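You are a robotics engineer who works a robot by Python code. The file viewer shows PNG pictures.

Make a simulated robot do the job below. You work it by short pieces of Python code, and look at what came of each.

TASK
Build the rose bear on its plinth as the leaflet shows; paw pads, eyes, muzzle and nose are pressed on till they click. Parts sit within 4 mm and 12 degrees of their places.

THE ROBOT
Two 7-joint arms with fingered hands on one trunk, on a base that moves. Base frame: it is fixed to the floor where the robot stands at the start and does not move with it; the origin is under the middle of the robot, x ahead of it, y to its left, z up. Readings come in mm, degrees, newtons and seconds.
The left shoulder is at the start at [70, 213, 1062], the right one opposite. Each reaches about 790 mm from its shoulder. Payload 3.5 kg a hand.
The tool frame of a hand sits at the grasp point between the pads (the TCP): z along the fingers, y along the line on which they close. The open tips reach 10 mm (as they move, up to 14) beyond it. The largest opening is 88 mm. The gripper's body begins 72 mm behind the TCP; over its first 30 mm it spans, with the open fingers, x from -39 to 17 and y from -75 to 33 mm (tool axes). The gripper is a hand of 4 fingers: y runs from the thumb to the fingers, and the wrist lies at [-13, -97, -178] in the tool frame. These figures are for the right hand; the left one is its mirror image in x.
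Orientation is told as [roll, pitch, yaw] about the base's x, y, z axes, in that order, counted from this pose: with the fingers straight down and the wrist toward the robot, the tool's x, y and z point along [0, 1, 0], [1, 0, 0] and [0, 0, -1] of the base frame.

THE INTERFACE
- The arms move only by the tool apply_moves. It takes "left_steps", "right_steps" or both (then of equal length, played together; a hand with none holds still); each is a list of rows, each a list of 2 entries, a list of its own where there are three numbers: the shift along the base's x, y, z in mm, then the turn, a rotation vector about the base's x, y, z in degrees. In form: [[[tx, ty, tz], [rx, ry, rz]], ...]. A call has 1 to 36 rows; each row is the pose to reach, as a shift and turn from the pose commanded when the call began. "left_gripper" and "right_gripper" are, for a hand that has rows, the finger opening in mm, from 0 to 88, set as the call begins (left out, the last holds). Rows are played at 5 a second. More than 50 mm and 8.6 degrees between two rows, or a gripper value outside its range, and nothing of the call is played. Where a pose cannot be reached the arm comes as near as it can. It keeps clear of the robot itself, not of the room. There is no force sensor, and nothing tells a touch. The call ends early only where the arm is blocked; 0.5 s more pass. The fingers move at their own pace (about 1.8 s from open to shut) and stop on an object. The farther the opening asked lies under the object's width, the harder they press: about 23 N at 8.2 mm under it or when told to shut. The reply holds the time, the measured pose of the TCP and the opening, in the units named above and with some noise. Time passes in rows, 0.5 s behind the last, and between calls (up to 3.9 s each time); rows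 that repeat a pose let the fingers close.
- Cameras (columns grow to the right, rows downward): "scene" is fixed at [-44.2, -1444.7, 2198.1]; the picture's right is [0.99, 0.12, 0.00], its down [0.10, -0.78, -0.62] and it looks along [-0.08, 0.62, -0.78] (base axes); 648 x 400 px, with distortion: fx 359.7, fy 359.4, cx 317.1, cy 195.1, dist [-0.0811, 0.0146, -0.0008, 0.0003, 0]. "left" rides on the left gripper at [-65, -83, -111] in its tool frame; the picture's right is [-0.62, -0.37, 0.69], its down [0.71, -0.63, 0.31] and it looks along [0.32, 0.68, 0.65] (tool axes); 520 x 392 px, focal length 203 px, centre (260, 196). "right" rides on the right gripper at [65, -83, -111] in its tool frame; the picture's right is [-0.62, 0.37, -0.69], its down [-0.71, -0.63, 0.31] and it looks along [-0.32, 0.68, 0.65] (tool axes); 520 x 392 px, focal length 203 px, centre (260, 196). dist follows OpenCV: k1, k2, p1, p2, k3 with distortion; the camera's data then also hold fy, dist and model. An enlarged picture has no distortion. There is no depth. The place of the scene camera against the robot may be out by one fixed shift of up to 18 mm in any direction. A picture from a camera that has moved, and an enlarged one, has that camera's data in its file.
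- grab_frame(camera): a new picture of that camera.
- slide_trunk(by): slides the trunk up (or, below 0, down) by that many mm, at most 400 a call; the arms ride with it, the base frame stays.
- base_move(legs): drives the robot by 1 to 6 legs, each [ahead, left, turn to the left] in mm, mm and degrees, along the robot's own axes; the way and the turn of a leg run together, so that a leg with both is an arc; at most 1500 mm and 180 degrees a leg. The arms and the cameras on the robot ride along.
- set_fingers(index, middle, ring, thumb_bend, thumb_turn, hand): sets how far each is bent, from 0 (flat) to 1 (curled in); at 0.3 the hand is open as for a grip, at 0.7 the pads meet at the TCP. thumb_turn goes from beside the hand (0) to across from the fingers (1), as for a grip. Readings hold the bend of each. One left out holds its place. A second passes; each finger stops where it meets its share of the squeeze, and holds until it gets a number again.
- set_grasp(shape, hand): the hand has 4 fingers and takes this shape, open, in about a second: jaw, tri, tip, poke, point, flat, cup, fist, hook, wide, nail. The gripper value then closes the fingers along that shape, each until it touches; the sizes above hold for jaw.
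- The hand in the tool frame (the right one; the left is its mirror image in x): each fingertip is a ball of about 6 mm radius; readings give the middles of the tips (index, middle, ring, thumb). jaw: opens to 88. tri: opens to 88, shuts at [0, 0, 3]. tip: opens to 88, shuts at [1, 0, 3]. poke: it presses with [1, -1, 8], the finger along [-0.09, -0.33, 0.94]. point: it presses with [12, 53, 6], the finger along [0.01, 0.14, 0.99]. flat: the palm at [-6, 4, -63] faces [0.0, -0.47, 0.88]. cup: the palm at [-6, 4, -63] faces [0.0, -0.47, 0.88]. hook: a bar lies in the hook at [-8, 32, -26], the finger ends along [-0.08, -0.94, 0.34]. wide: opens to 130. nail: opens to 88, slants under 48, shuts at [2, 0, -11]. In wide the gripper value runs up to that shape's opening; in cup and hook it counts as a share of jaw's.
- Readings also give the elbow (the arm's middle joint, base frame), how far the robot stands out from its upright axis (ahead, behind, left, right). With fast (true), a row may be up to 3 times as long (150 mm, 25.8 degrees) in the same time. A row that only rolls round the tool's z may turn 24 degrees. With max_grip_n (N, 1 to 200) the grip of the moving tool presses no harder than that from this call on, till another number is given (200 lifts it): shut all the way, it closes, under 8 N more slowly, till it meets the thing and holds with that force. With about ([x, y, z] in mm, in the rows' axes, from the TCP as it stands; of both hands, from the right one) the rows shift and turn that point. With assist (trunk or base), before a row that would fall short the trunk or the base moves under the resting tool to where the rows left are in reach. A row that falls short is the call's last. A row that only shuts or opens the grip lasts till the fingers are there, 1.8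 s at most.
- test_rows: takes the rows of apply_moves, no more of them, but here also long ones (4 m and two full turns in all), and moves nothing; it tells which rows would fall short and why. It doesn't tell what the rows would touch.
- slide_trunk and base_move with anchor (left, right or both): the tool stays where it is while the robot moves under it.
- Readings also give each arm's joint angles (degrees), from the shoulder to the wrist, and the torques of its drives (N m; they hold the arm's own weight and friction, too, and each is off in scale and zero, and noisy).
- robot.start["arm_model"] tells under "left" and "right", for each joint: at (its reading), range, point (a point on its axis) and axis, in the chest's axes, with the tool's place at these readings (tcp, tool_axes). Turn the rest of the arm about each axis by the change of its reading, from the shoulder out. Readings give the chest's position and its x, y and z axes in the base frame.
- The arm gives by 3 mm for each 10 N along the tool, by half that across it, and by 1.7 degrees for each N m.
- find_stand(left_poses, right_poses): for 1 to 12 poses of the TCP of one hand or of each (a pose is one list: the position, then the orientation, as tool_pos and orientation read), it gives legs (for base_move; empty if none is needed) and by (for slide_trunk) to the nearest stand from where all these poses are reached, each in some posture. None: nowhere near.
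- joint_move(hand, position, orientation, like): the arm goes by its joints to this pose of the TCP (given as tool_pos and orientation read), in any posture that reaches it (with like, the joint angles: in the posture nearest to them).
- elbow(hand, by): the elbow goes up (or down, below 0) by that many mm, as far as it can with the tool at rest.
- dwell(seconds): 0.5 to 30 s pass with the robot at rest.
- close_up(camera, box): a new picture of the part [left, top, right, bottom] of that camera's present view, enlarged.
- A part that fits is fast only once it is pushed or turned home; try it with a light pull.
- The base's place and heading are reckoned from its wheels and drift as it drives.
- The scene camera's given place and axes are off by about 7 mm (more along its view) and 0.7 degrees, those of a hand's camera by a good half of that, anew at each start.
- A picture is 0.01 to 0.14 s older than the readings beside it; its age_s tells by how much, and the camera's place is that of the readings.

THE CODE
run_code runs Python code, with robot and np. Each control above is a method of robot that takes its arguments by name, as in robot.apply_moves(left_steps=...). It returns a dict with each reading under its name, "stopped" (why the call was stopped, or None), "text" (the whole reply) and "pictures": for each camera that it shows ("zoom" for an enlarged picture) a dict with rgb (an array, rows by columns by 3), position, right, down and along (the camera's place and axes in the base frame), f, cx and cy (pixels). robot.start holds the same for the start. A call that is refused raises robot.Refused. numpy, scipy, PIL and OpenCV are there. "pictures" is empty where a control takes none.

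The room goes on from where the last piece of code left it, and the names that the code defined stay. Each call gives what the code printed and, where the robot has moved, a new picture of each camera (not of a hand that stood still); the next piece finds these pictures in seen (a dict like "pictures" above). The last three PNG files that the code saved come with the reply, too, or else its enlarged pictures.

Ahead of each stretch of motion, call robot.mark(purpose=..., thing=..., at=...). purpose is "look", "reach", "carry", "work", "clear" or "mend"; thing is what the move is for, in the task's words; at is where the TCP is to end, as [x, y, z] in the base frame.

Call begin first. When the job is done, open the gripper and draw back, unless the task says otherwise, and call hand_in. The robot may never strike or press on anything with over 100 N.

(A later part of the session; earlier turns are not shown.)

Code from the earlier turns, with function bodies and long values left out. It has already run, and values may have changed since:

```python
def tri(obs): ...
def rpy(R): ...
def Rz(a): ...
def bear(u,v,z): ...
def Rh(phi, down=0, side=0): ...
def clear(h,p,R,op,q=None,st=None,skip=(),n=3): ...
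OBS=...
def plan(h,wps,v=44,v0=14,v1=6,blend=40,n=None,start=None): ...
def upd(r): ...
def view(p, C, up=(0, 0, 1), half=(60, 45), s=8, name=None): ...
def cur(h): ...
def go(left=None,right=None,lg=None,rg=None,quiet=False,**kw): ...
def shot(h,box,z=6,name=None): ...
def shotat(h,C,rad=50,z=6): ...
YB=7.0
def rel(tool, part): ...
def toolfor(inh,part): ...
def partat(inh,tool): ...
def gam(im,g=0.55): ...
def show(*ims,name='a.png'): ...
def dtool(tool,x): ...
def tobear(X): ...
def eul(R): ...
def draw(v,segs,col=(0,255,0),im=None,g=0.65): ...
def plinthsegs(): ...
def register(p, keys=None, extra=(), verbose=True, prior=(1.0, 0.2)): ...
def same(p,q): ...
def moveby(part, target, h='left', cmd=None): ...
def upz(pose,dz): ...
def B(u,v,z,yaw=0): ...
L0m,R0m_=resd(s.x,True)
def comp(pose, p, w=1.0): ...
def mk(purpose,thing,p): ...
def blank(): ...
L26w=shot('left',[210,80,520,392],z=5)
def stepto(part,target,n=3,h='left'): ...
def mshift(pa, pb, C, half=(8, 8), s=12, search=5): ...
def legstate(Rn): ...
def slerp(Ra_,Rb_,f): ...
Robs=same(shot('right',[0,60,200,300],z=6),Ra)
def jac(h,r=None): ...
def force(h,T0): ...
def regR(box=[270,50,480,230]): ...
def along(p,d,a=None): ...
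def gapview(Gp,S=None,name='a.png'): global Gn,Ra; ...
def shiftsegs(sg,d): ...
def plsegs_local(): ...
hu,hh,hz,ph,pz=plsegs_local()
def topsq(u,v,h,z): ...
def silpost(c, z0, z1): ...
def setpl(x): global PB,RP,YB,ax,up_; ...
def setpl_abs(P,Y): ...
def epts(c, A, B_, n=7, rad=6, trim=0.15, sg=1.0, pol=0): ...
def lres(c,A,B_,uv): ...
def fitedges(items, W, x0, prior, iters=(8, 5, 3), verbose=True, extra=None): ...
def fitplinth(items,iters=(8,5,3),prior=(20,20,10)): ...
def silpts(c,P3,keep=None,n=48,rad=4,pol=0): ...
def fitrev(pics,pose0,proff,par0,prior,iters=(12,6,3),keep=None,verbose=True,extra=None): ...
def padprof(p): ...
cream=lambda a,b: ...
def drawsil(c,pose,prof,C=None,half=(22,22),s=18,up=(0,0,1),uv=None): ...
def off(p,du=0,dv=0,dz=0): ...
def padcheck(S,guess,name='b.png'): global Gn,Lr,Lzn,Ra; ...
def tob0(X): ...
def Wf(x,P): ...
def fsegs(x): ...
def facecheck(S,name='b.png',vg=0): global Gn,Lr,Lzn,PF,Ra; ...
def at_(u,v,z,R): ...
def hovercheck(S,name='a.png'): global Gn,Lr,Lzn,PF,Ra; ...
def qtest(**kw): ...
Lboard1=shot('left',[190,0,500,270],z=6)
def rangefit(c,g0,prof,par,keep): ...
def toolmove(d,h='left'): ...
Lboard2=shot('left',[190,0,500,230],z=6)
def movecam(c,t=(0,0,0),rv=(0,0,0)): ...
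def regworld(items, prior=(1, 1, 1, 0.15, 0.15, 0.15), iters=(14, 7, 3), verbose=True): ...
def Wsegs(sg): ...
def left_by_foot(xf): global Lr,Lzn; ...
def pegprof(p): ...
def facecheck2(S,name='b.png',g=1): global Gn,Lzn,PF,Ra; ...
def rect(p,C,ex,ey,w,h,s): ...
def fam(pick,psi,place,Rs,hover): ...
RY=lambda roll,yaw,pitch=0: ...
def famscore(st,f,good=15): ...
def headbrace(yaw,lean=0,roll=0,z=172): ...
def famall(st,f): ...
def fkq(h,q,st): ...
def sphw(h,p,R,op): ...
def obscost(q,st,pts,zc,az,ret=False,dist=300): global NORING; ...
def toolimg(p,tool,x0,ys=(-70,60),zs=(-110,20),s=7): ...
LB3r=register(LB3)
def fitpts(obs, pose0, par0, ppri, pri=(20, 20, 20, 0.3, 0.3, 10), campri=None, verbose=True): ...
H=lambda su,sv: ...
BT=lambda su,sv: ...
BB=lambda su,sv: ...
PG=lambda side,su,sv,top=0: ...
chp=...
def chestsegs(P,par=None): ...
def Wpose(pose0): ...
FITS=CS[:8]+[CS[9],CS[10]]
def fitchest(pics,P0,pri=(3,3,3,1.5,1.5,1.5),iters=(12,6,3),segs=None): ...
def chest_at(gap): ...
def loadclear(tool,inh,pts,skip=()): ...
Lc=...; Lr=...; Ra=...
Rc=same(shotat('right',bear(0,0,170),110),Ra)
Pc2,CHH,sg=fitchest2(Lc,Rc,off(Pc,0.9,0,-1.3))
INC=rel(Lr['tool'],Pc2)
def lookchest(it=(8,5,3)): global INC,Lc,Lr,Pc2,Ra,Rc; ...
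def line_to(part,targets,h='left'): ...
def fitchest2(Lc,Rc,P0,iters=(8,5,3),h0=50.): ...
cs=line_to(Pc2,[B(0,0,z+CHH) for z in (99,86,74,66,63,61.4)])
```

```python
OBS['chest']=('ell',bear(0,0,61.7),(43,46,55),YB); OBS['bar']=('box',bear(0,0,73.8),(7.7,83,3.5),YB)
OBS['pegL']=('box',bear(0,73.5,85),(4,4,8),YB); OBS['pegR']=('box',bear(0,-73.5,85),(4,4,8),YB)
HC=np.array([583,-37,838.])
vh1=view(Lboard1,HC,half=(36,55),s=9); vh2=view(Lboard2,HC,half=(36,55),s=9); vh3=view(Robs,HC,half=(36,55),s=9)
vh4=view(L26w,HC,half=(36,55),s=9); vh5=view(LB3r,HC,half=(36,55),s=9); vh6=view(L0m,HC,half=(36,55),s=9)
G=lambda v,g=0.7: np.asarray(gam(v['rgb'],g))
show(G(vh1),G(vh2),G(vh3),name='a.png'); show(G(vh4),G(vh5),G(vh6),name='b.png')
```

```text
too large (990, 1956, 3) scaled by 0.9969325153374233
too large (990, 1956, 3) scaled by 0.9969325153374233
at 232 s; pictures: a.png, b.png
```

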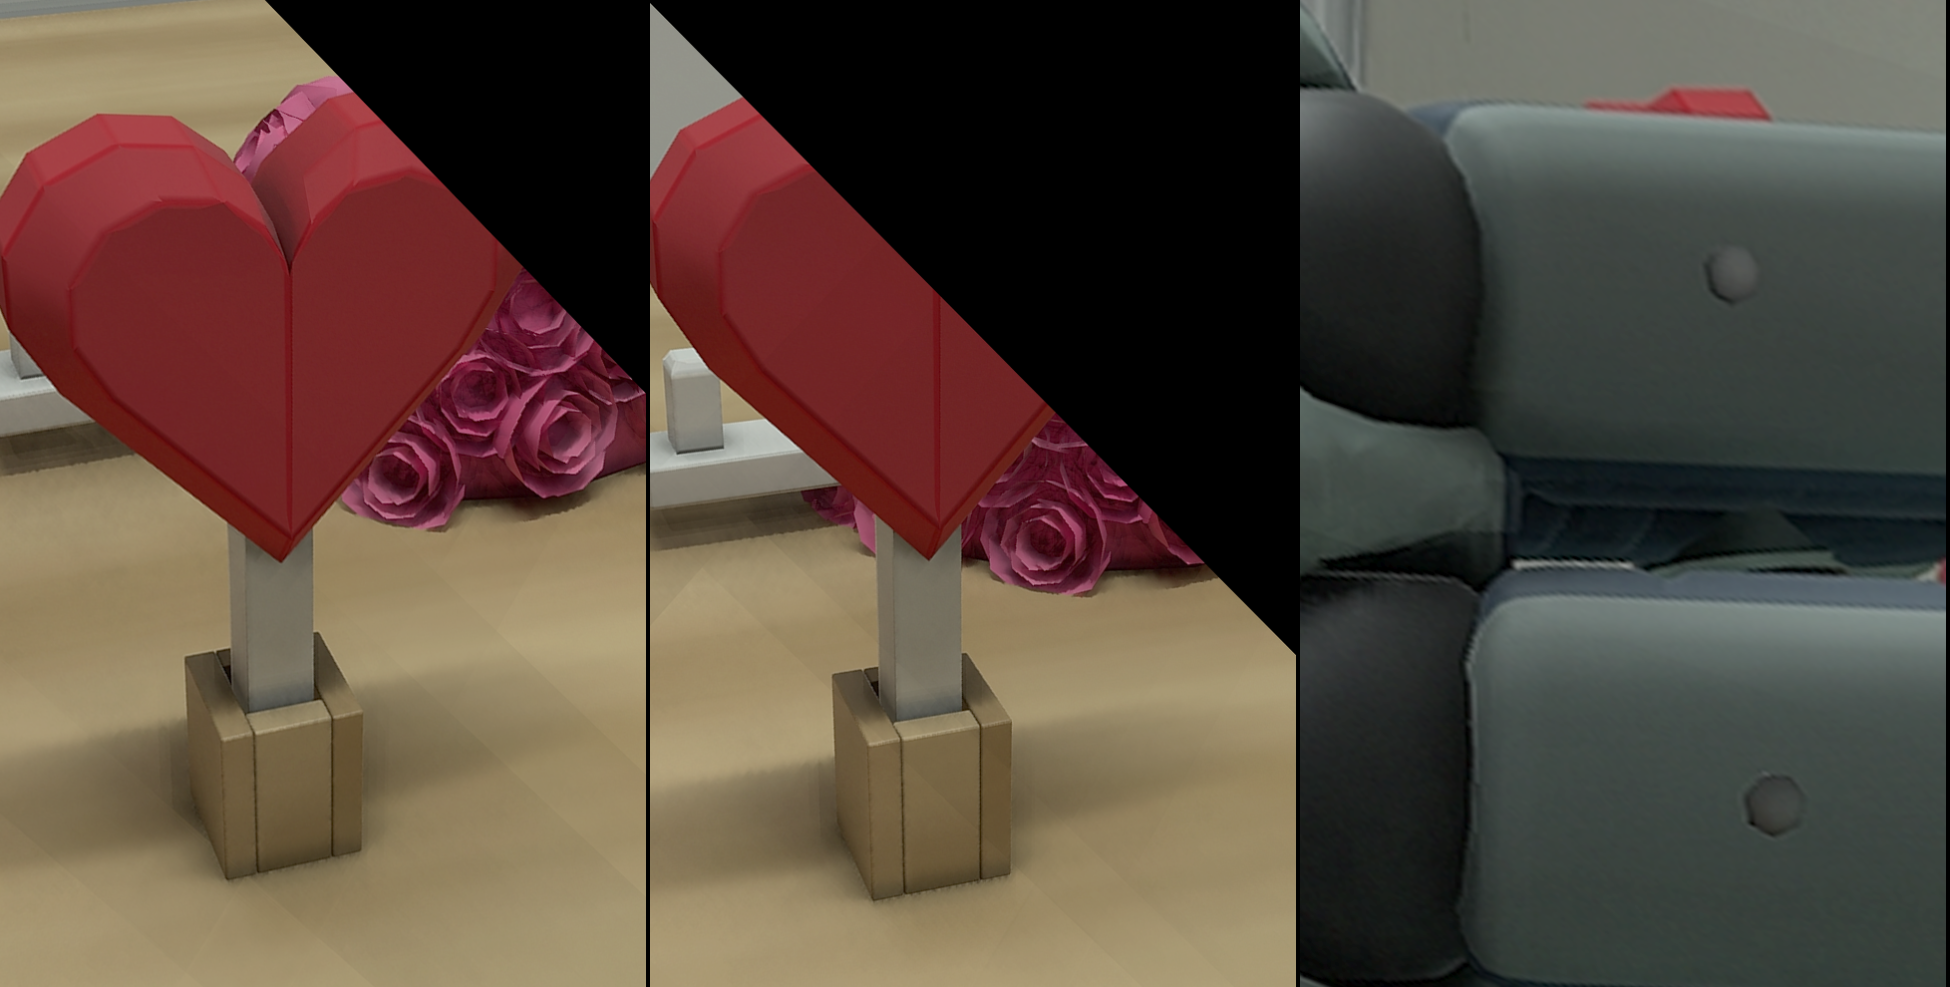

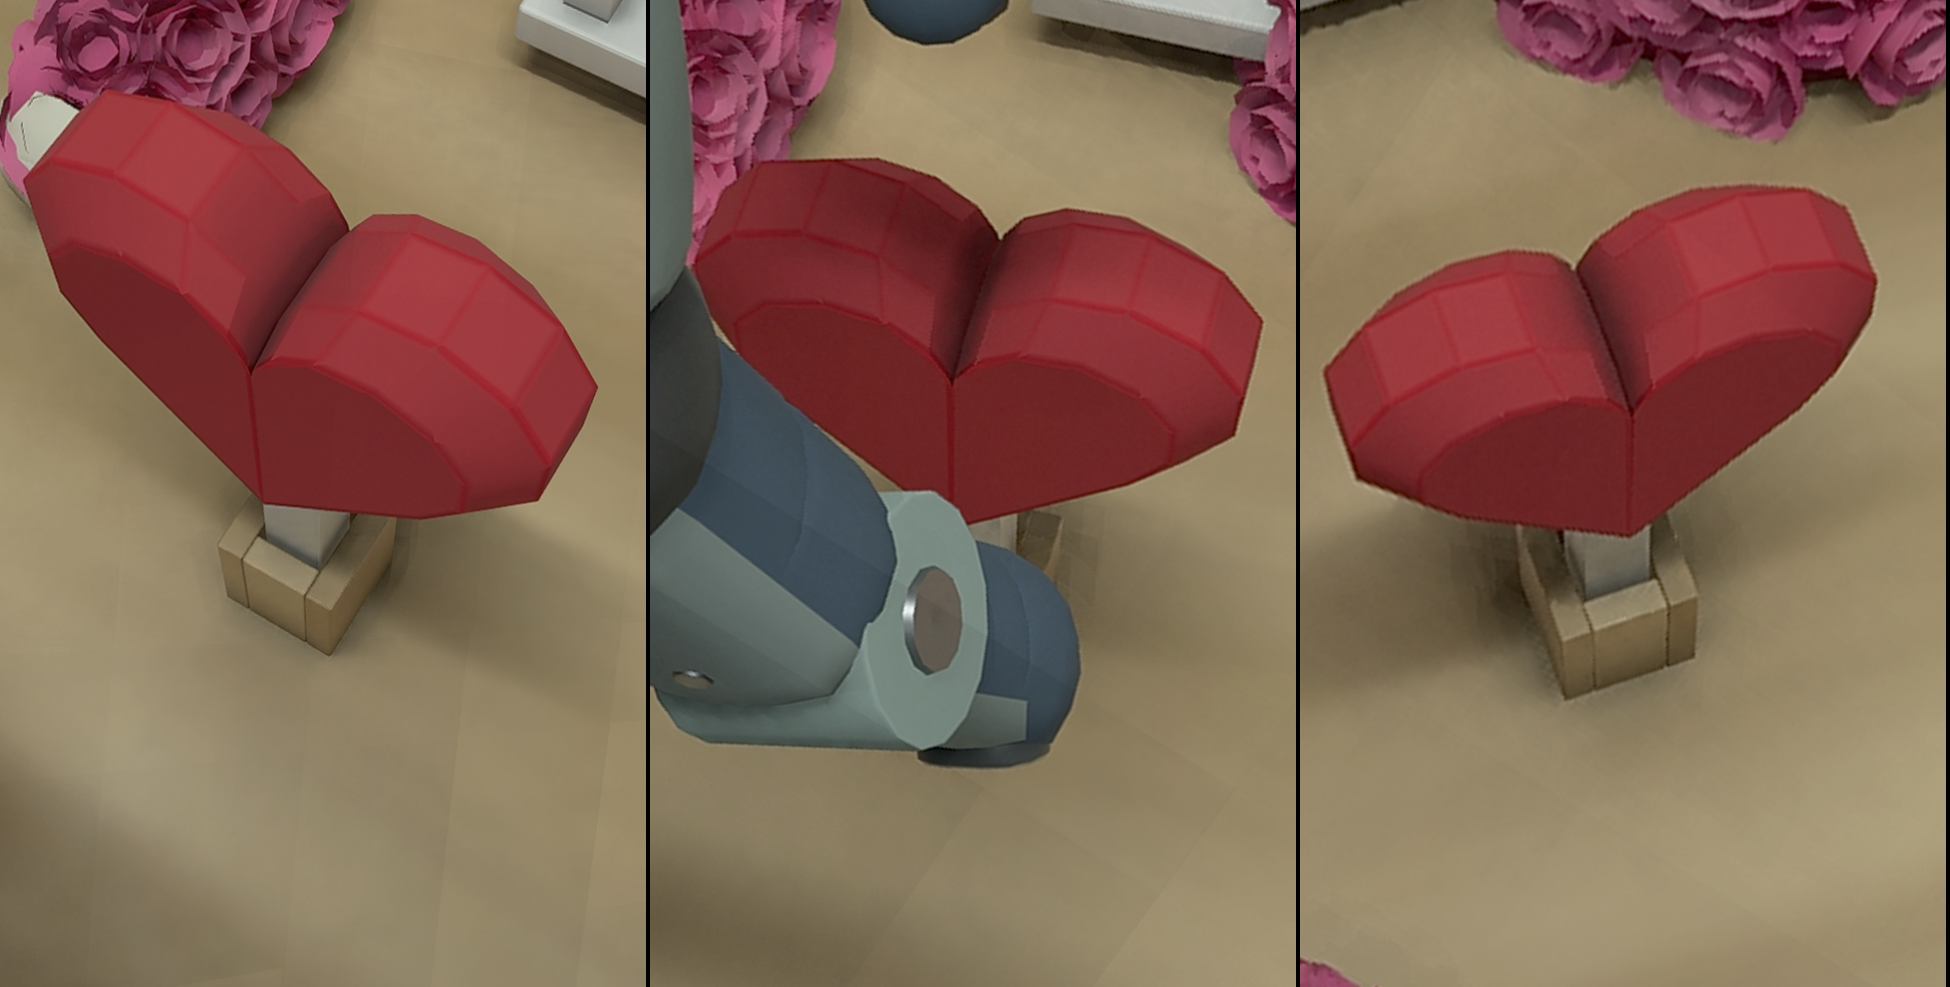

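```python
k_=1/0.99693
def sc(L,ox=0): return [(f,(u*k_-ox,v*k_)) for f,(u,v) in L]
# par: t,b,hT,hT2, wA,zA,wB,zB,wC,zC,wD,zD,wE,zE
N_=lambda p:(-p[0],0,0); T_=lambda p:(-p[0],0,-p[2]); T2=lambda p:(-p[1],0,-p[3])
Vx=lambda i,s,fb=-1:(lambda p:(fb*p[1],s*p[4+2*i],p[5+2*i]))
o1=sc([(N_,(289,270)),(T_,(291,527)),(T2,(279,562)),(Vx(0,1),(199,148)),(Vx(1,1),(119,146)),(Vx(2,1),(43,187)),(Vx(3,1),(5,258)),(Vx(4,1),(9,319)),(Vx(1,1,1),(101,115)),(Vx(2,1,1),(29,154))])
o4=sc([(N_,(251,374)),(T_,(262,500)),(Vx(0,-1),(356,313)),(Vx(1,-1),(441,347)),(Vx(2,-1),(512,401)),(Vx(3,-1),(549,458)),(Vx(4,-1),(538,499)),(Vx(1,-1,1),(489,268)),(Vx(2,-1,1),(561,329)),(Vx(3,-1,1),(597,387)),(Vx(0,1),(188,222)),(Vx(1,1),(117,170)),(Vx(2,1),(60,159)),(Vx(3,1),(26,181)),(Vx(0,1,1),(238,150)),(Vx(1,1,1),(165,101)),(Vx(2,1,1),(108,92))])
o5=sc([(N_,(952,380)),(Vx(1,-1),(1138,280)),(Vx(2,-1),(1205,313)),(Vx(3,-1),(1241,367)),(Vx(4,-1),(1235,434)),(Vx(3,-1,1),(1263,321))],654)
o6=sc([(N_,(1631,412)),(T_,(1632,533)),(Vx(0,-1),(1686,292)),(Vx(1,-1),(1767,266)),(Vx(2,-1),(1837,263)),(Vx(3,-1),(1876,282)),(Vx(0,1),(1539,352)),(Vx(1,1),(1460,364)),(Vx(2,1),(1390,404))],1308)
HP,hp=fitpts([(vh1,2,o1),(vh4,2,o4),(vh5,3,o5),(vh6,3,o6)],(np.array([583,-37,868.]),Rz(8)),[8.5,4.2,36,42,9,13,17,13,24,9,28,2,27,-6],[5]*14,pri=(10,10,10,4,4,5),campri=[1.2,1.2,1,2])
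for nm,v_,L in [('h1',vh1,[(222,740),(363,712),(185,658),(227,879),(361,850)])]: pass
pp_=[tri([(vh1,(a[0]*k_,a[1]*k_)),(vh4,(b[0]*k_,b[1]*k_))]) for a,b in [((222,740),(219,545)),((363,712),(331,615)),((227,879),(226,596)),((361,850),(329,655))]]
for t in pp_: print(np.round(t[0],1),t[1])
```

```text
pose [588.84 -32.96 867.76] [0.11 0.08 6.97] sd [1.23 0.84 1.43 0.18 0.44 0.18]
par [ 9.09  4.22 30.98 38.56  8.38 12.31 16.19 13.8  23.46 10.34 28.07  3.42 28.26 -3.98] sd [0.26 0.07 0.45 0.6  0.15 0.32 0.17 0.32 0.22 0.31 0.27 0.34 0.29 0.46] cam [-0.3 -1.1  0.9  1.3 -2.1 -0.3 -0.9  1.5 -0.6  0.7  2.6  0.7]
res max 6.3 rms 1.71
[577.9 -23.8 809.3] [0.3 0.3]
[579.5 -41.1 809.5] [0.1 0.1]
[577.5 -23.7 788.3] [0.4 0.4]
[579.9 -40.8 788. ] [0.4 0.4]
at 232 s; pictures: none, as the robot has not moved
```

```python
HP=(HP[0]+[-0.5,0.5,0],Rz(7.3))
Rhe=Rz(7.3-YB)@Rh(90,60)
hg=(HP[0]-Rhe@np.array([0,-0.5,2.5]),Rhe)
def back(p,d): return (p[0]-p[1][:,2]*d,p[1])
hpre=back(hg,55)
OBS['heart']=('box',(588.3,-32.5,835),(9,28.2,47),7.3)
cl=cur('left')
def findpath(cands,op,skip=(),minc=10,pre=(),start=2,**kw):
    for i,wps in enumerate(cands):
        p_=list(pre)+plan('left',wps,**{**dict(v=44,v0=8,v1=8,blend=50),**kw})
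        cs=[clear('left',p,R,op,skip=skip,n=1)[0] for p,R in p_]
        m=min(cs[start:]); 
        if m[0]<minc: print(i,len(p_),'close',m); continue
        if len(p_)>36: print(i,'long',len(p_)); continue
        ok=qtest(left=p_); print(i,len(p_),m,cs[:start],ok)
        if ok[0]: return p_
cands=[[back(cl,50),off(cl,-10,90,110),(np.array([mx,my,mz]),slerp(cl[1],Rhe,f)),back(hpre,30),hpre] for mx,my,mz,f in [(640,-300,1000,.55),(680,-300,1000,.55),(620,-300,1000,.7),(700,-280,990,.6)]]
pl=findpath(cands,104,skip=('chest','belly'),pre=[cl,cl],start=5)
print(clear('left',*hg,76,skip=('heart',),n=3))
blank()
```

```text
0 23 (45.9, 'heart', 18) [(8.3, 'post', 5), (8.3, 'post', 5), (14.2, 'post', 22), (24.3, 'post', 21), (42.0, 'post', 20)] (True, 'test: every row is in reach')
[(37.9, 'ear2', 18), (53.6, 'arm2', 18), (57.2, 'crown', 0)]
at 232 s; pictures: scene, a.png
```

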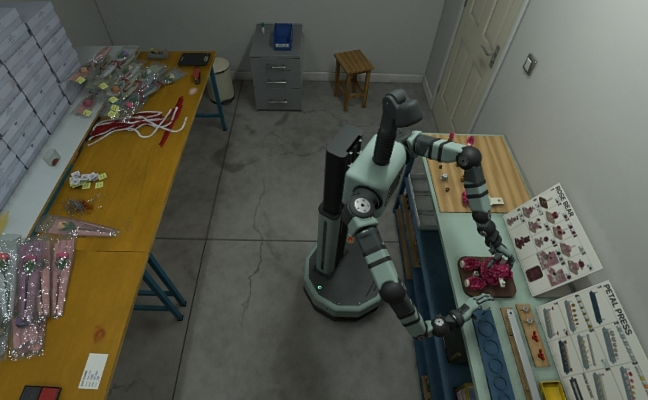

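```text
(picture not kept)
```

```python
mk('reach','heart',hg[0])
r=go(left=pl,lg=98)
r=upd(robot.set_grasp(shape='tri',hand='left')); NORING=True
def heartsegs(P=None,stem=True):
    t,b,hT,hT2=hp[:4]; V=[(hp[4+2*i],hp[5+2*i]) for i in range(5)]; L=[]
    for s in (1,-1):
        for fb in (-1,1): L+=[((fb*b,s*V[i][0],V[i][1]),(fb*b,s*V[i+1][0],V[i+1][1])) for i in range(4)]
    L+=[((-t,0,0),(-t,0,-hT))]
    if stem: L+=[((su*3.93,sv*3.93,-42),(su*3.93,sv*3.93,-HSL)) for su in (-1,1) for sv in (-1,1)]
    return L if P is None else [(P[0]+P[1]@np.array(a_),P[0]+P[1]@np.array(b_)) for a_,b_ in L]
HSL=79.
Lq=shotat('left',HP[0]-[0,0,25],75,z=6)
v=view(Lq,HP[0]-[0,0,28],half=(45,55),s=10)
Ra=register(shot('right',[100,40,290,392],z=4)); Rc=same(shotat('right',bear(0,0,85),110),Ra)
show(draw(v,heartsegs(HP)),G(view(Rc,bear(0,0,85),half=(95,75),s=5)),name='a.png')
```

```text
t 238.9 left [559.57 -35.88 917.1 ] [30.0, 0.2, -82.9] err [-0.31  0.73 -0.46] [0.2  0.03 0.06] open 95.8 q [157, 53, -80, 92, -71, -27, -116] chest 1139.1
reg right 350 d [-0.86  1.6  -0.26  0.01  0.01  0.03] rms 0.06 true-cmd [-0.91  1.   -0.15] [-0.1   0.22  0.01]
at 240 s; pictures: scene, left, a.png
```

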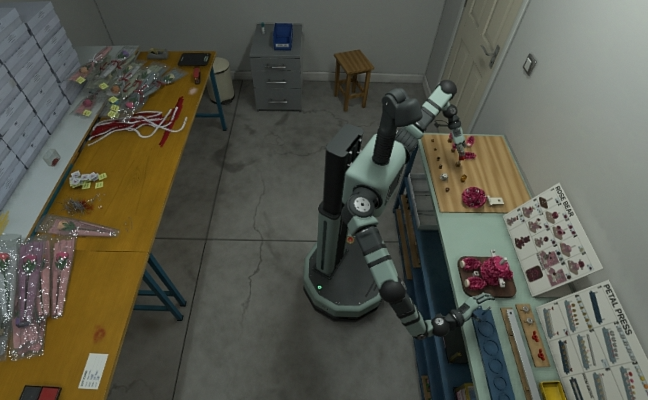

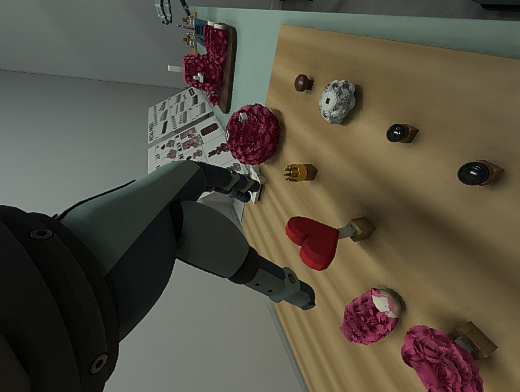

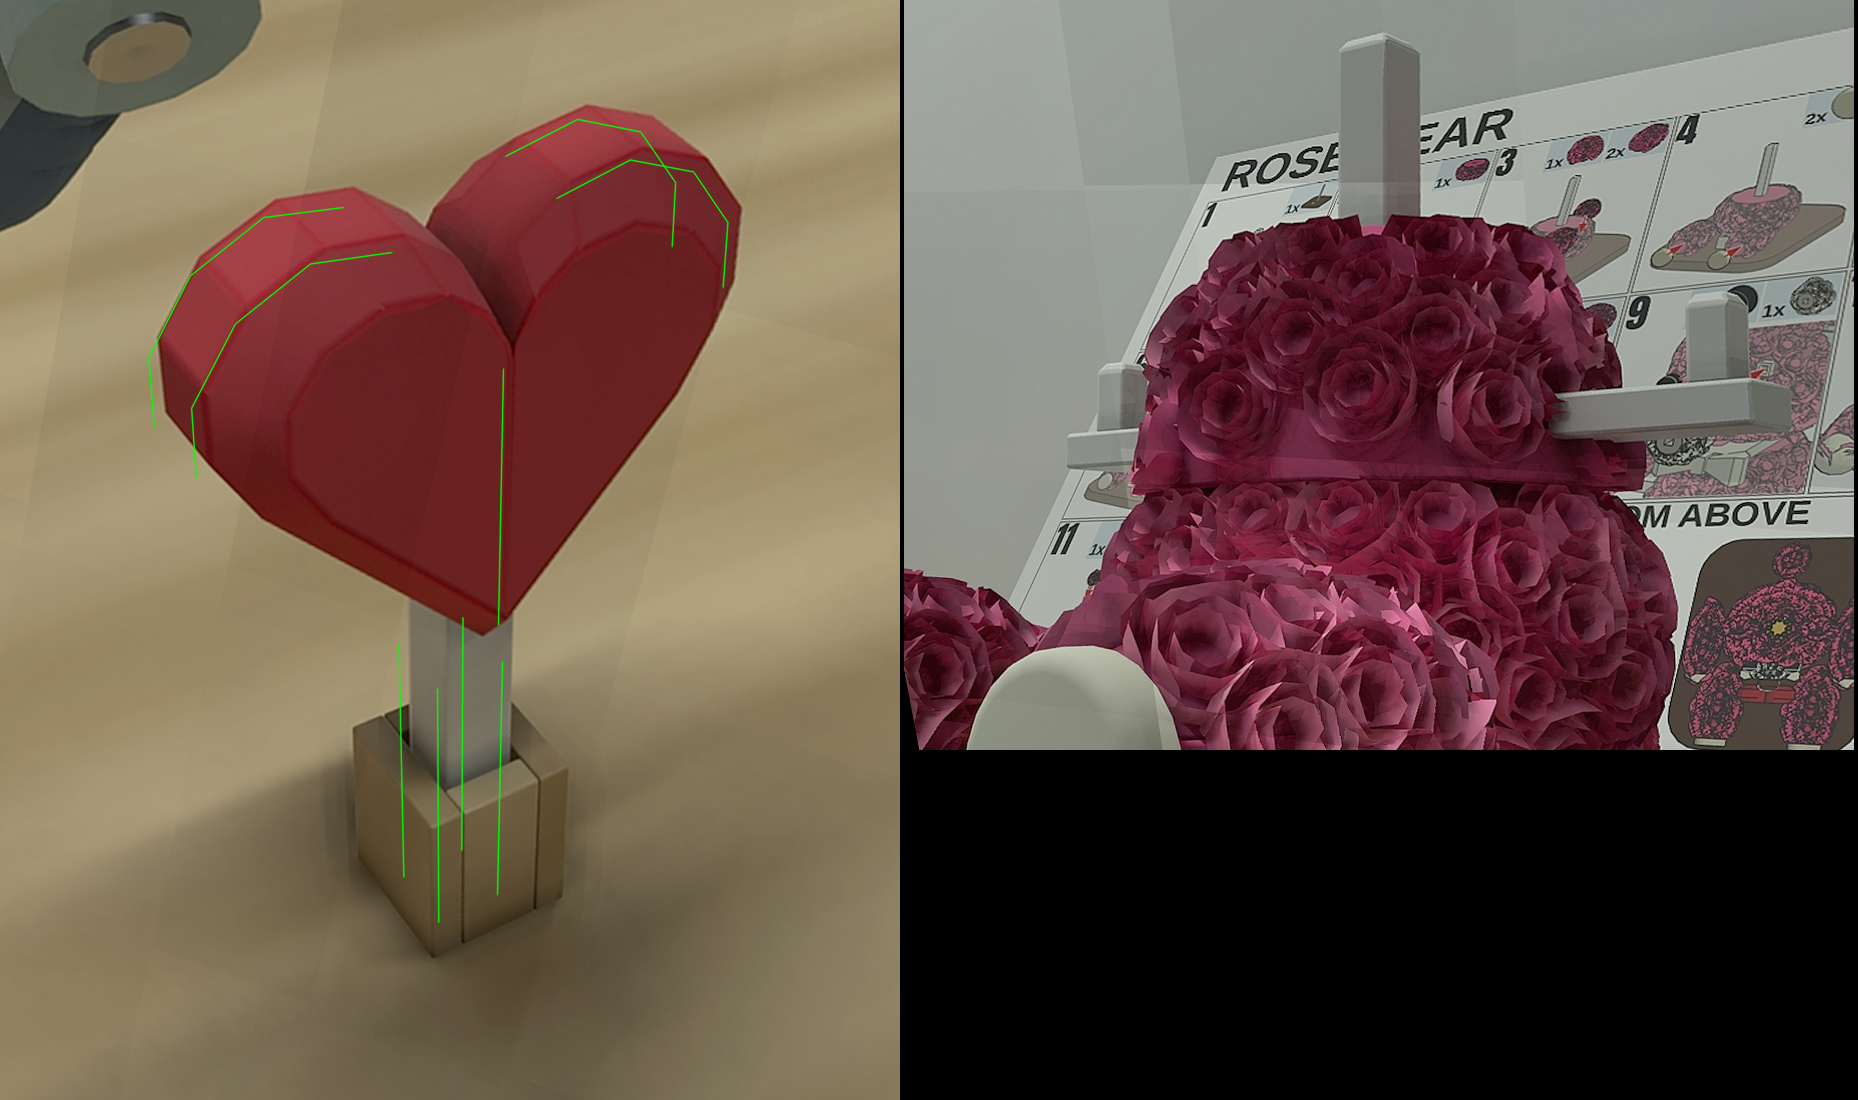

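```python
LB5=same(shot('left',[150,0,520,392],z=5),Lq)
o7=[(N_,(513,346)),(T_,(506,610)),(T2,(483,634)),(Vx(0,1),(400,230)),(Vx(1,1),(321,247)),(Vx(2,1),(245,307)),(Vx(3,1),(204,392)),(Vx(4,1),(207,459)),(Vx(0,1,1),(353,187)),(Vx(1,1,1),(276,198)),(Vx(2,1,1),(200,258)),(Vx(3,1,1),(158,341)),(Vx(4,1,1),(165,411)),(Vx(1,-1,1),(587,106)),(Vx(2,-1,1),(652,116)),(Vx(2,-1),(707,158)),(Vx(3,-1),(741,207)),(Vx(4,-1),(736,270))]
vh7=v
HP2,hp=fitpts([(vh7,1.5,o7),(vh1,2,o1),(vh4,2,o4),(vh5,3,o5),(vh6,3,o6)],HP,hp,[5]*14,pri=(10,10,10,4,4,5),campri=[0.01,1.5,1.5,1.5,2.5])
hg=(HP2[0]-Rhe@np.array([0,-0.5,2.5]),Rhe)
tg=comp(hg,Lq); print(hg[0],tg[0],Lq['tool'][0]-cur('left')[0])
r=go(left=plan('left',[tg],v=22,v0=12,v1=5),lg=72)
Lq=shotat('left',HP2[0]-[0,0,25],75,z=6)
v=view(Lq,HP2[0]-[0,0,28],half=(45,55),s=10); show(draw(v,heartsegs(HP2)),name='a.png')
```

```text
pose [587.62 -33.26 869.92] [0.01 0.33 7.  ] sd [1.12 0.5  0.85 0.13 0.28 0.16]
par [ 8.82  4.22 30.95 37.94  8.4  12.27 16.03 13.46 23.36 10.03 27.91  3.16 28.1  -4.06] sd [0.17 0.05 0.34 0.45 0.11 0.24 0.14 0.23 0.18 0.22 0.22 0.22 0.22 0.24] cam [ 0.   0.  -0.   0.3 -1.6  2.2  0.5 -2.1  0.8 -0.9  1.6 -0.6  0.3  2.1  0.9]
res max 6.3 rms 1.57
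[586.44 -33.92 872.08] [586.21 -34.5  872.66] [ 0.24  0.58 -0.58]
t 241.3 left [586.47 -34.36 871.3 ] [30.0, 0.1, -82.9] err [ 0.26  0.14 -1.36] [0.1  0.01 0.06] open 71.1 q [152, 60, -70, 85, -65, -27, -116] chest 1139.1
at 241 s; pictures: scene, left, a.png
```

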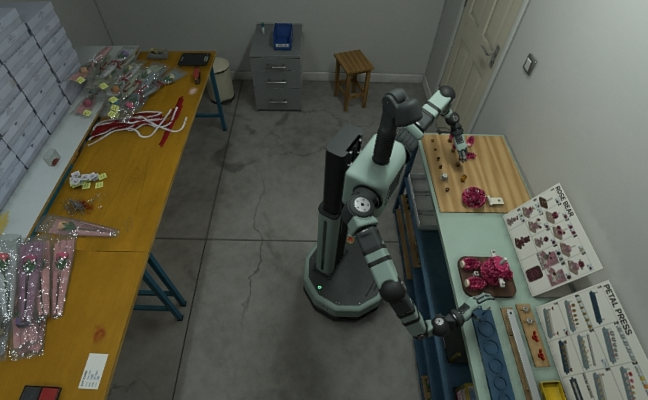

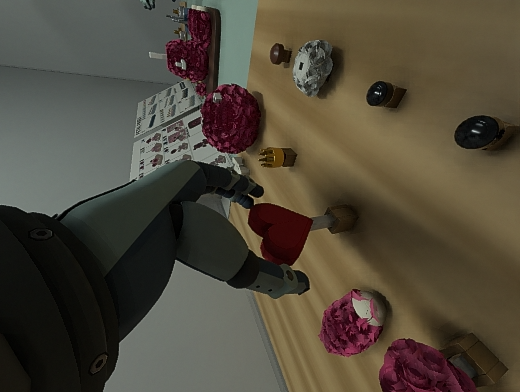

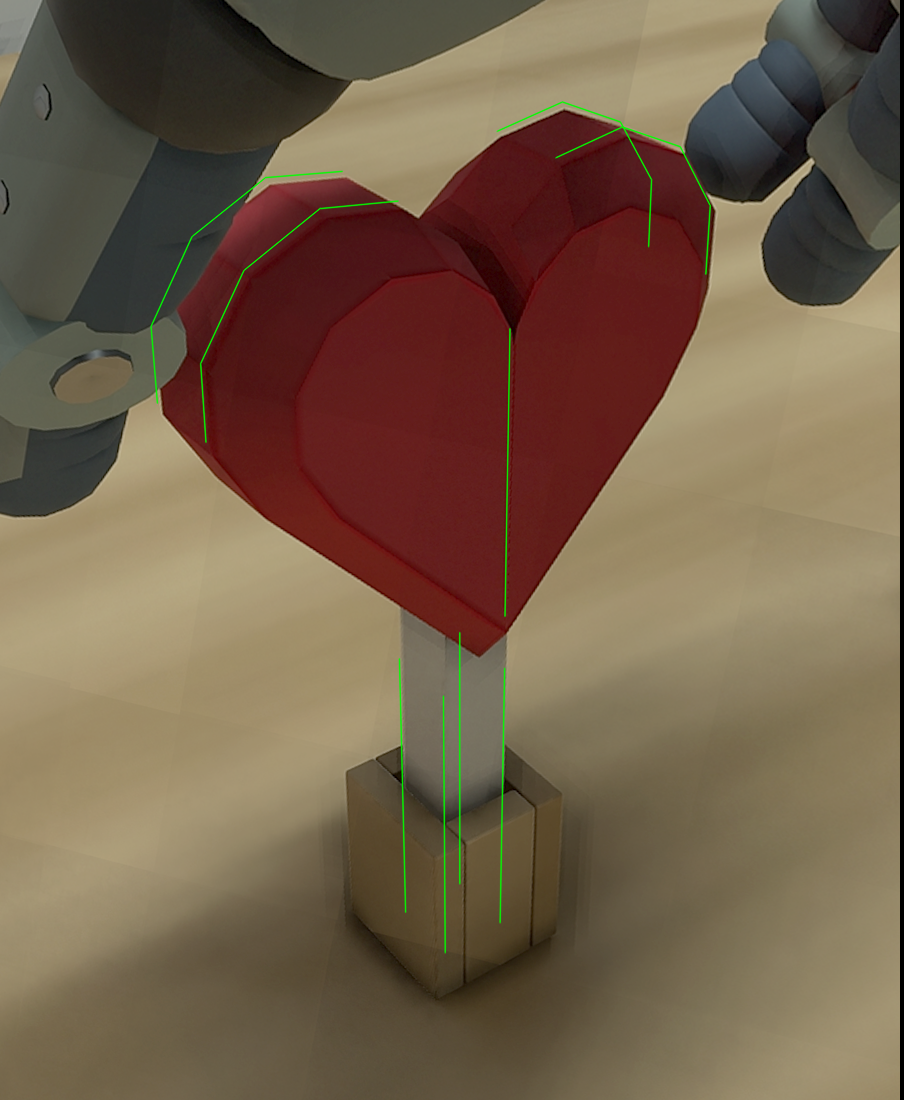

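```python
LB6=same(shot('left',[150,0,520,392],z=5),Lq)
o8=[(N_,(513,342)),(T_,(507,632)),(T2,(479,656)),(Vx(0,1,1),(346,178)),(Vx(1,1,1),(270,184)),(Vx(1,1),(328,219)),(Vx(2,1),(250,281)),(Vx(3,1),(208,374)),(Vx(4,1),(214,455)),(Vx(4,1,1),(163,413)),(Vx(1,-1,1),(564,110)),(Vx(2,-1),(688,157)),(Vx(3,-1),(715,212)),(Vx(4,-1),(708,287))]
vh8=v
HP3,hp=fitpts([(vh8,1.5,o8),(vh7,1.5,o7),(vh1,2,o1),(vh4,2,o4),(vh6,3,o6)],HP2,hp,[5]*14,pri=(10,10,10,4,4,5),campri=[0.01,0.8,1.5,1.5,2.5])
ih=rel(Lq['tool'],HP3); print('in tool',ih[0])
d=ih[0]-np.array([0,-0.5,2.5]); tg=toolmove(d*0.9); print(d)
r=go(left=[tg]*4,lg=0,max_grip_n=12); print(r['left_fingertips'])
Lq=shotat('left',HP2[0]-[0,0,25],75,z=6)
v=view(Lq,HP2[0]-[0,0,28],half=(45,55),s=10); show(draw(v,heartsegs(partat((ih[0]-d*0.9,ih[1]),Lq['tool']))),name='a.png')
```

```text
pose [586.22 -33.   869.39] [0.06 0.15 7.07] sd [1.   0.56 0.56 0.11 0.22 0.15]
par [ 8.65  4.27 30.97 37.31  8.38 12.5  15.9  13.64 23.24 10.18 27.74  3.42 27.85 -3.93] sd [0.14 0.05 0.34 0.4  0.1  0.2  0.13 0.19 0.18 0.18 0.22 0.17 0.22 0.18] cam [ 0.   0.   0.  -0.5 -0.2 -1.  -0.1 -1.5  1.4 -0.6 -1.6 -0.1 -0.5  2.2 -0.8]
res max 4.4 rms 1.2
in tool [-0.79 -1.15  2.37]
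[-0.79 -0.65 -0.13]
t 243.2 left [585.56 -33.76 869.9 ] [29.8, 0.3, -82.9] err [ 0.1   0.24 -2.51] [0.27 0.24 0.06] open 48.5 q [152, 61, -70, 85, -65, -26, -116] chest 1139.1
[[-6.9, 28.7, 4.9], [7.1, 32.7, 2.7], [21.0, -6.3, -51.0], [-1.0, -31.1, 3.1]]
at 243 s; pictures: scene, left, a.png
```

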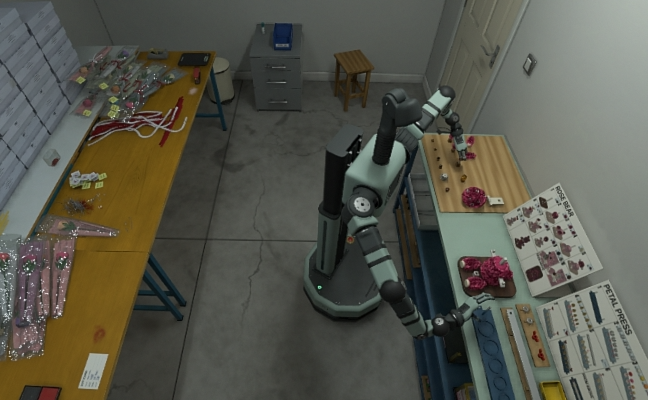

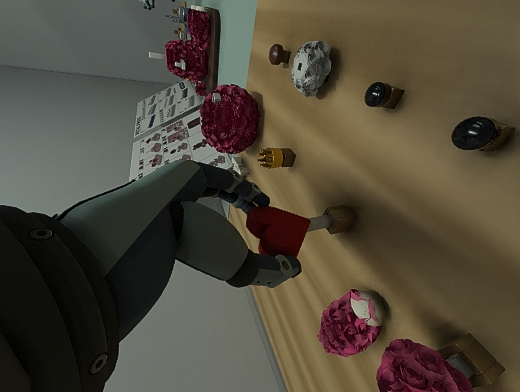

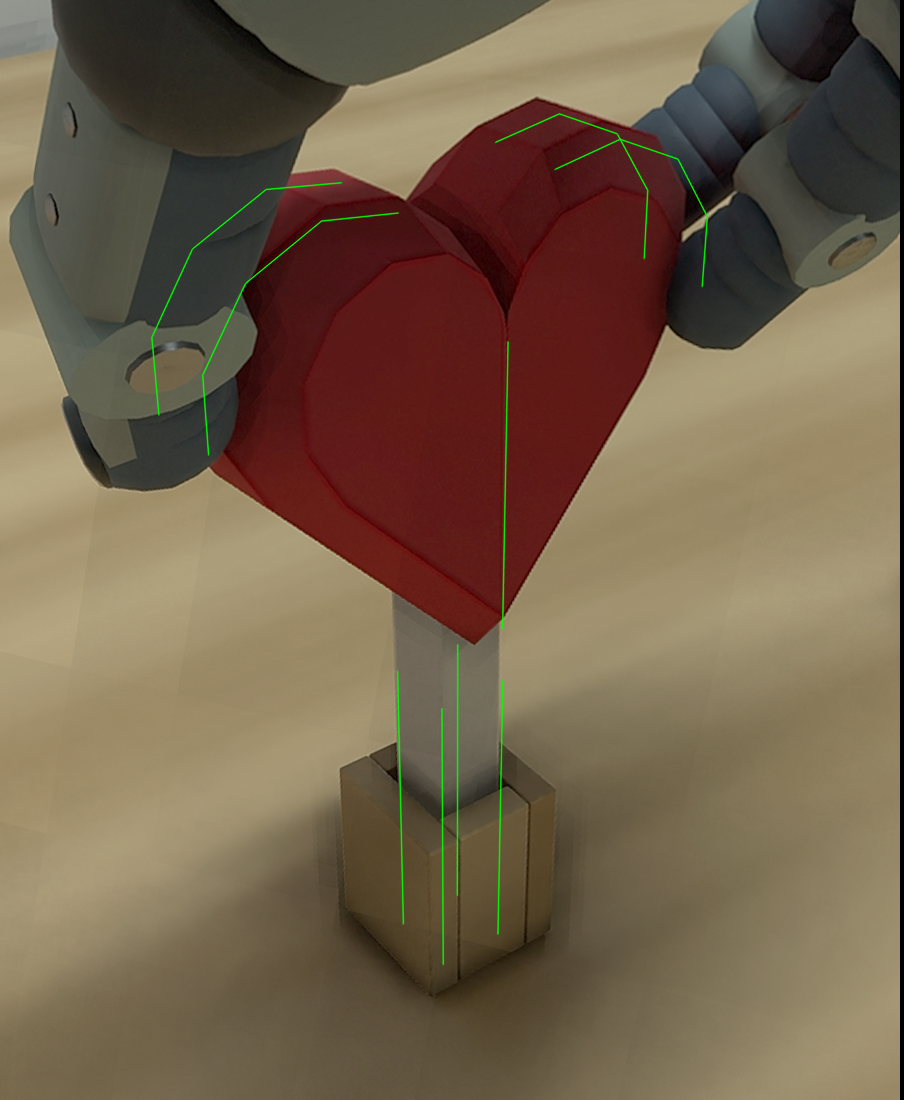

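```python
Lq=shotat('left',HP2[0]-[0,0,25],75,z=6)
v2=view(Lq,HP2[0]-[0,0,28],half=(45,55),s=10)
print(mshift(v,v2,HP2[0]-[8,0,15],half=(15,15)))
o9=[(N_,(506,322)),(T_,(503,618)),(T2,(474,644)),(Vx(0,1,1),(333,170)),(Vx(0,1),(401,199)),(Vx(1,1),(329,209)),(Vx(1,-1,1),(536,98)),(Vx(2,-1),(660,138)),(Vx(3,-1),(686,192)),(Vx(0,-1),(545,150)),(Vx(1,-1),(601,123))]
HP4,_=fitpts([(v,1.5,o9)],HP3,hp,[.01]*14,pri=(3,3,3,4,4,10))
stemL=lambda z0,z1:[((3.93,3.93,z0),(3.93,3.93,z1)),((-3.93,-3.93,z0),(-3.93,-3.93,z1))]
x=fitedges([(Lq,stemL(-40,-56))],Wpose(HP4),np.zeros(6),(.3,.3,.3,1,1,.3),(6,4),); 
show(draw(v,heartsegs(HP4)),name='a.png')
INHe=rel(Lq['tool'],HP4); print(INHe[0])
```

```text
[ 0.   -0.    0.98]
pose [587.81 -32.56 869.96] [ 0.12  0.61 12.37] sd [0.48 0.29 0.24 0.16 0.27 0.34]
par [ 8.64  4.27 30.97 37.31  8.38 12.51 15.89 13.63 23.24 10.18 27.74  3.42 27.85 -3.93] sd [0.01 0.01 0.01 0.01 0.01 0.01 0.01 0.01 0.01 0.01 0.01 0.01 0.01 0.01] cam [-0. -0. -0.]
res max 3.2 rms 1.38
fit [ 0.05 -0.03  0.   -0.42 -0.45 -0.01] sd [0.31 0.29 0.3  0.66 1.08 0.3 ] res [-0.7  0.9]
[ 1.14 -0.75  1.91]
at 243 s; pictures: a.png
```

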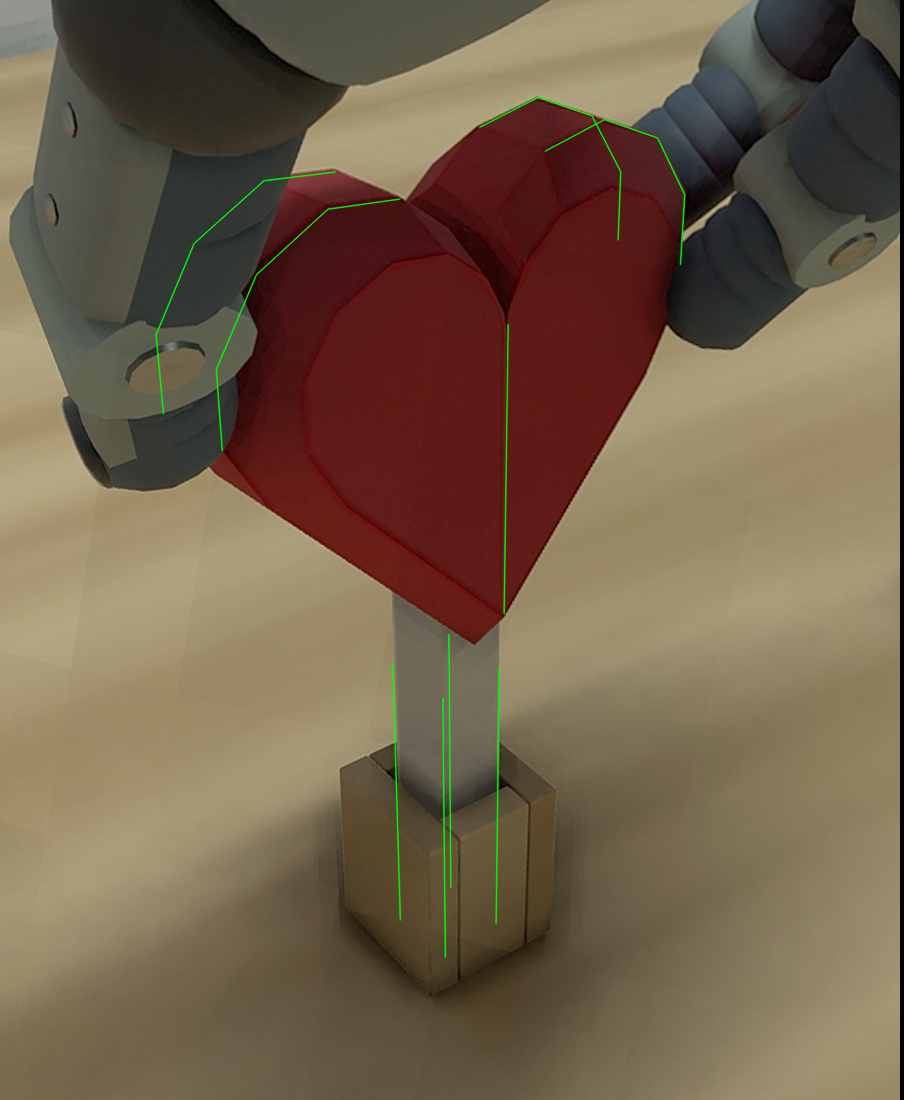

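```python
cl=cur('left')
mk('carry','heart',bear(hu,0,110))
r=go(left=[upz(cl,d) for d in (5,14,26,38)]); print(r['left_fingertips'])
Lq=shotat('left',HP2[0]+[0,0,5],75,z=6)
Hn=partat(INHe,Lq['tool'])
v=view(Lq,Hn[0]-[0,0,35],half=(40,55),s=10); show(draw(v,heartsegs(Hn)),name='a.png')
```

```text
t 244.5 left [586.16 -33.46 910.5 ] [30.0, 0.2, -82.9] err [0.7  0.54 0.09] [0.2  0.03 0.06] open 48.0 q [155, 56, -75, 86, -69, -28, -112] chest 1139.1
[[-8.0, 28.3, 2.9], [8.1, 32.8, 2.7], [20.7, -3.3, -54.6], [-1.0, -31.1, 3.1]]
at 244 s; pictures: scene, left, a.png
```

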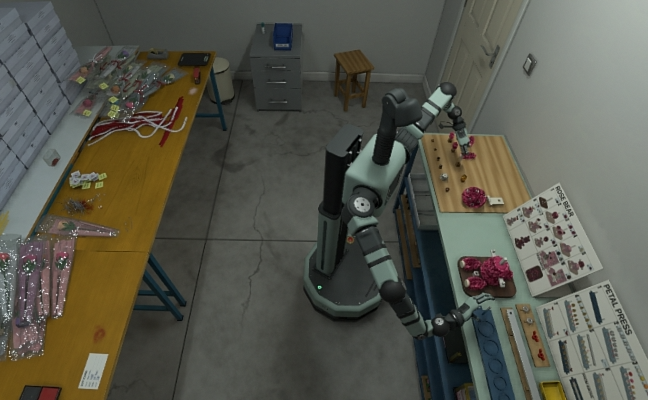

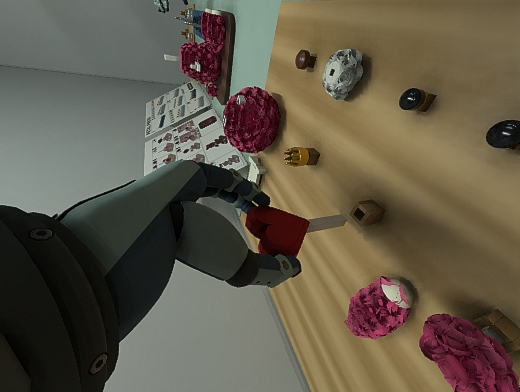

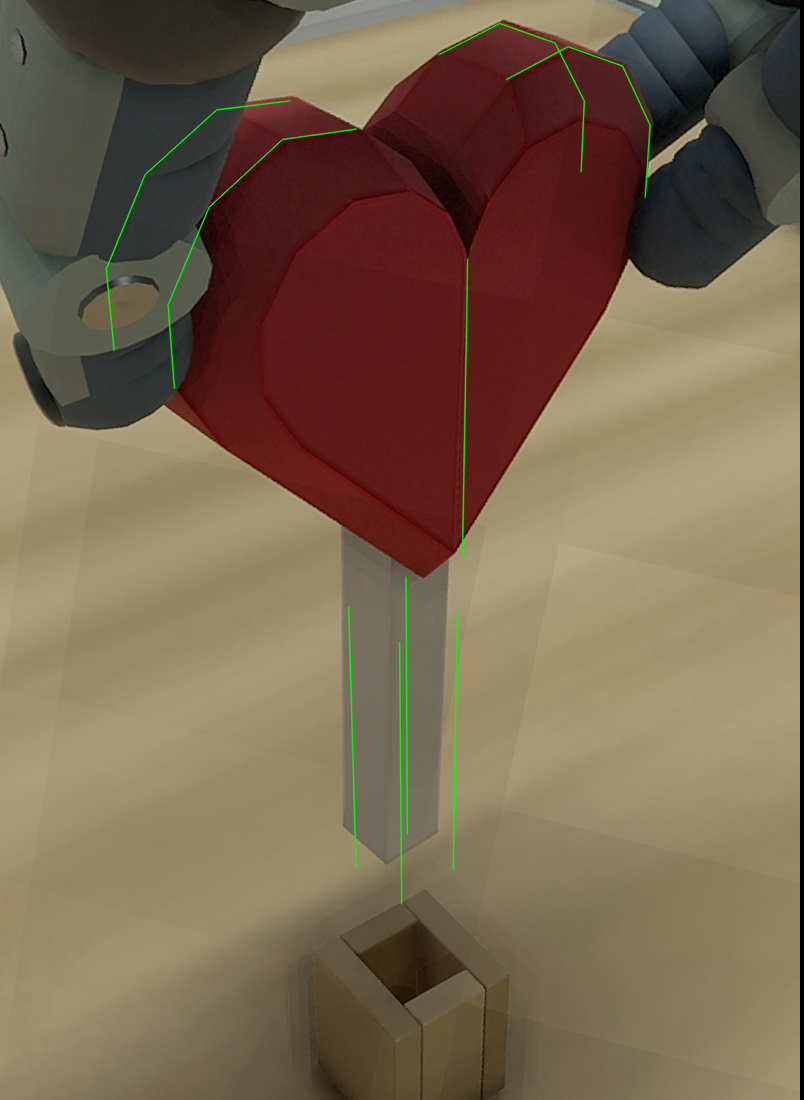

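```python
SB=lambda su,sv:(lambda p:(su*3.93,sv*3.93,-p[14]))
o10=[(N_,(467,257)),(T_,(455,550)),(T2,(424,577)),(Vx(0,1,1),(293,97)),(Vx(0,1),(361,128)),(Vx(1,1),(283,139)),(Vx(1,-1,1),(503,20)),(Vx(2,-1),(626,64)),(Vx(3,-1),(653,122)),(SB(1,1),(344,826)),(SB(-1,1),(387,863)),(SB(-1,-1),(438,831))]
Hn,hp2=fitpts([(v,1.5,o10)],Hn,list(hp)+[75],[.01]*14+[5],pri=(1,1,1,3,3,2))
INHe=rel(Lq['tool'],Hn); HSL=hp2[14]; print(INHe[0])
OBS.pop('heart'); OBS['hholder']=('box',(587.2,-31.3,798),(9,9,12),7.5)
def heart_at(ztip): return B(hu,0,ztip+HSL+1.8)
hov=toolfor(INHe,heart_at(56)); print(tobear(hov[0]),rpy(hov[1]))
cl=cur('left')
LDH=[(0,0,-z,6) for z in (40,55,72)]+[(0,s*15,0,13) for s in (-1,1)]
cands=[[upz(cl,25),(np.array([mx,-150,985.]),slerp(cl[1],hov[1],.3)),(np.array([mx,-380,990.]),slerp(cl[1],hov[1],.7)),off(hov,-12,70,28),hov] for mx in (590,620,650)]
pl=findpath(cands,49,v0=14,v1=6)
for p,R in pl: print(np.round(p),clear('left',p,R,49,n=1),loadclear((p,R),INHe,LDH))
blank()
```

```text
pose [588.21 -32.72 909.35] [-0.23 -1.49 11.89] sd [0.35 0.21 0.18 0.12 0.21 0.27]
par [ 8.65  4.27 30.97 37.31  8.38 12.5  15.9  13.64 23.24 10.18 27.74  3.42 27.85 -3.93 75.76] sd [0.01 0.01 0.01 0.01 0.01 0.01 0.01 0.01 0.01 0.01 0.01 0.01 0.01 0.01 0.4 ] cam [-0.  0. -0.]
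res max 1.4 rms 0.71
[ 1.58 -0.38  2.01]
[-71.93  -0.2  134.57] [ 28.44   0.25 -89.22]
0 20 (46.6, 'chest', 18) [(80.1, 'ear2', 18), (99.3, 'ear2', 18)] (True, 'test: every row is in reach')
[585. -34. 924.] [(80.1, 'ear2', 18)] (34.8, 'hholder')
[586. -45. 940.] [(99.3, 'ear2', 18)] (51.1, 'hholder')
[587. -81. 956.] [(112.2, 'crown', 0)] (65.1, 'crown')
[ 589. -120.  971.] [(126.1, 'crown', 0)] (59.9, 'crown')
[ 590. -159.  982.] [(121.3, 'head', 0)] (69.1, 'crown')
[ 590. -200.  986.] [(109.6, 'head', 0)] (64.0, 'head')
[ 590. -242.  987.] [(104.0, 'head', 0)] (44.4, 'head')
[ 590. -284.  988.] [(108.5, 'head', 0)] (38.9, 'head')
[ 590. -326.  989.] [(108.7, 'head', 18)] (49.3, 'head')
[ 589. -367.  989.] [(117.2, 'head', 18)] (71.7, 'head')
[ 587. -409.  986.] [(117.7, 'pad1', 1)] (100.7, 'head')
[ 583. -450.  981.] [(101.9, 'pad1', 1)] (102.6, 'pad1')
[ 578. -491.  976.] [(87.2, 'pad1', 1)] (85.3, 'pad1')
[ 574. -532.  971.] [(73.8, 'pad1', 0)] (68.9, 'pad1')
[ 569. -573.  965.] [(62.4, 'pad1', 0)] (53.6, 'pad1')
[ 567. -614.  959.] [(54.9, 'pad1', 0)] (41.8, 'pad1')
[ 572. -653.  947.] [(52.4, 'pad1', 0)] (23.2, 'legL')
[ 578. -674.  938.] [(49.8, 'chest', 6)] (22.8, 'legL')
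[ 581. -686.  933.] [(47.9, 'chest', 6)] (21.6, 'chest')
[ 583. -691.  931.] [(46.6, 'chest', 18)] (20.6, 'chest')
at 244 s; pictures: scene, a.png
```

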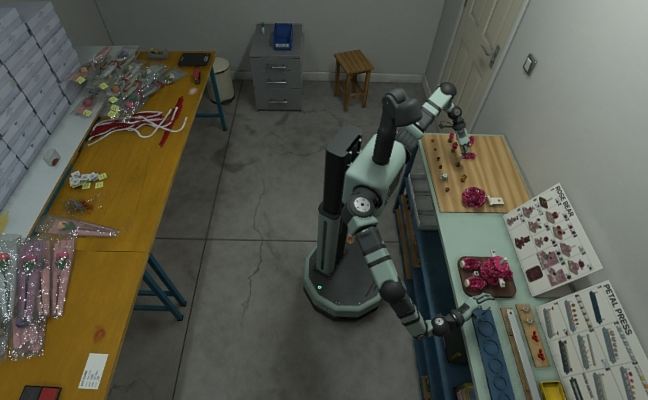

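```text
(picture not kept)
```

```python
mk('carry','heart',hov[0])
r=go(left=pl)
def regboth(lbox=[130,0,520,392]):
    global Ra,Lr
    Ra=register(shot('right',[100,40,290,392],z=4)); Lr=register(shot('left',lbox,z=4))
regboth()
Hn=partat(INHe,Lr['tool'])
Lc=same(shotat('left',Hn[0]-[0,0,50],85),Lr); Rc=same(shotat('right',Hn[0]-[0,0,35],70),Ra)
print(tobear(Hn[0]),tobear(Hn[0]-Hn[1][:,2]*HSL),eul(Hn[1]))
vL=view(Lc,Hn[0]-[0,0,50],half=(40,62),s=9); vR=view(Rc,Hn[0]-[0,0,35],half=(40,55),s=10)
sg=heartsegs(Hn)+Wsegs(topsq(hu,0,hh,hz))
show(draw(vL,sg),draw(vR,sg),name='a.png')
```

```text
t 249.3 left [ 584.89 -690.57  930.4 ] [28.2, 0.5, -89.7] err [ 2.37  0.1  -0.66] [ 0.25  0.24 -0.21] open 46.9 q [133, -11, 19, 97, -3, 9, -56] chest 1140.8
reg right 337 d [-0.64  1.12 -0.42 -0.   -0.01  0.14] rms 0.06 true-cmd [-1.35 -0.93 -0.73] [0.01 0.18 0.02]
reg left 216 d [-0.09  2.04 -0.15  0.11  0.01  0.03] rms 0.06 true-cmd [ 1.18  2.46 -0.53] [ 0.35  0.22 -0.16]
[-68.16   2.34 133.02] [-68.4    2.83  57.26] [ 0.37  0.19 -0.16]
at 249 s; pictures: scene, left, a.png
```

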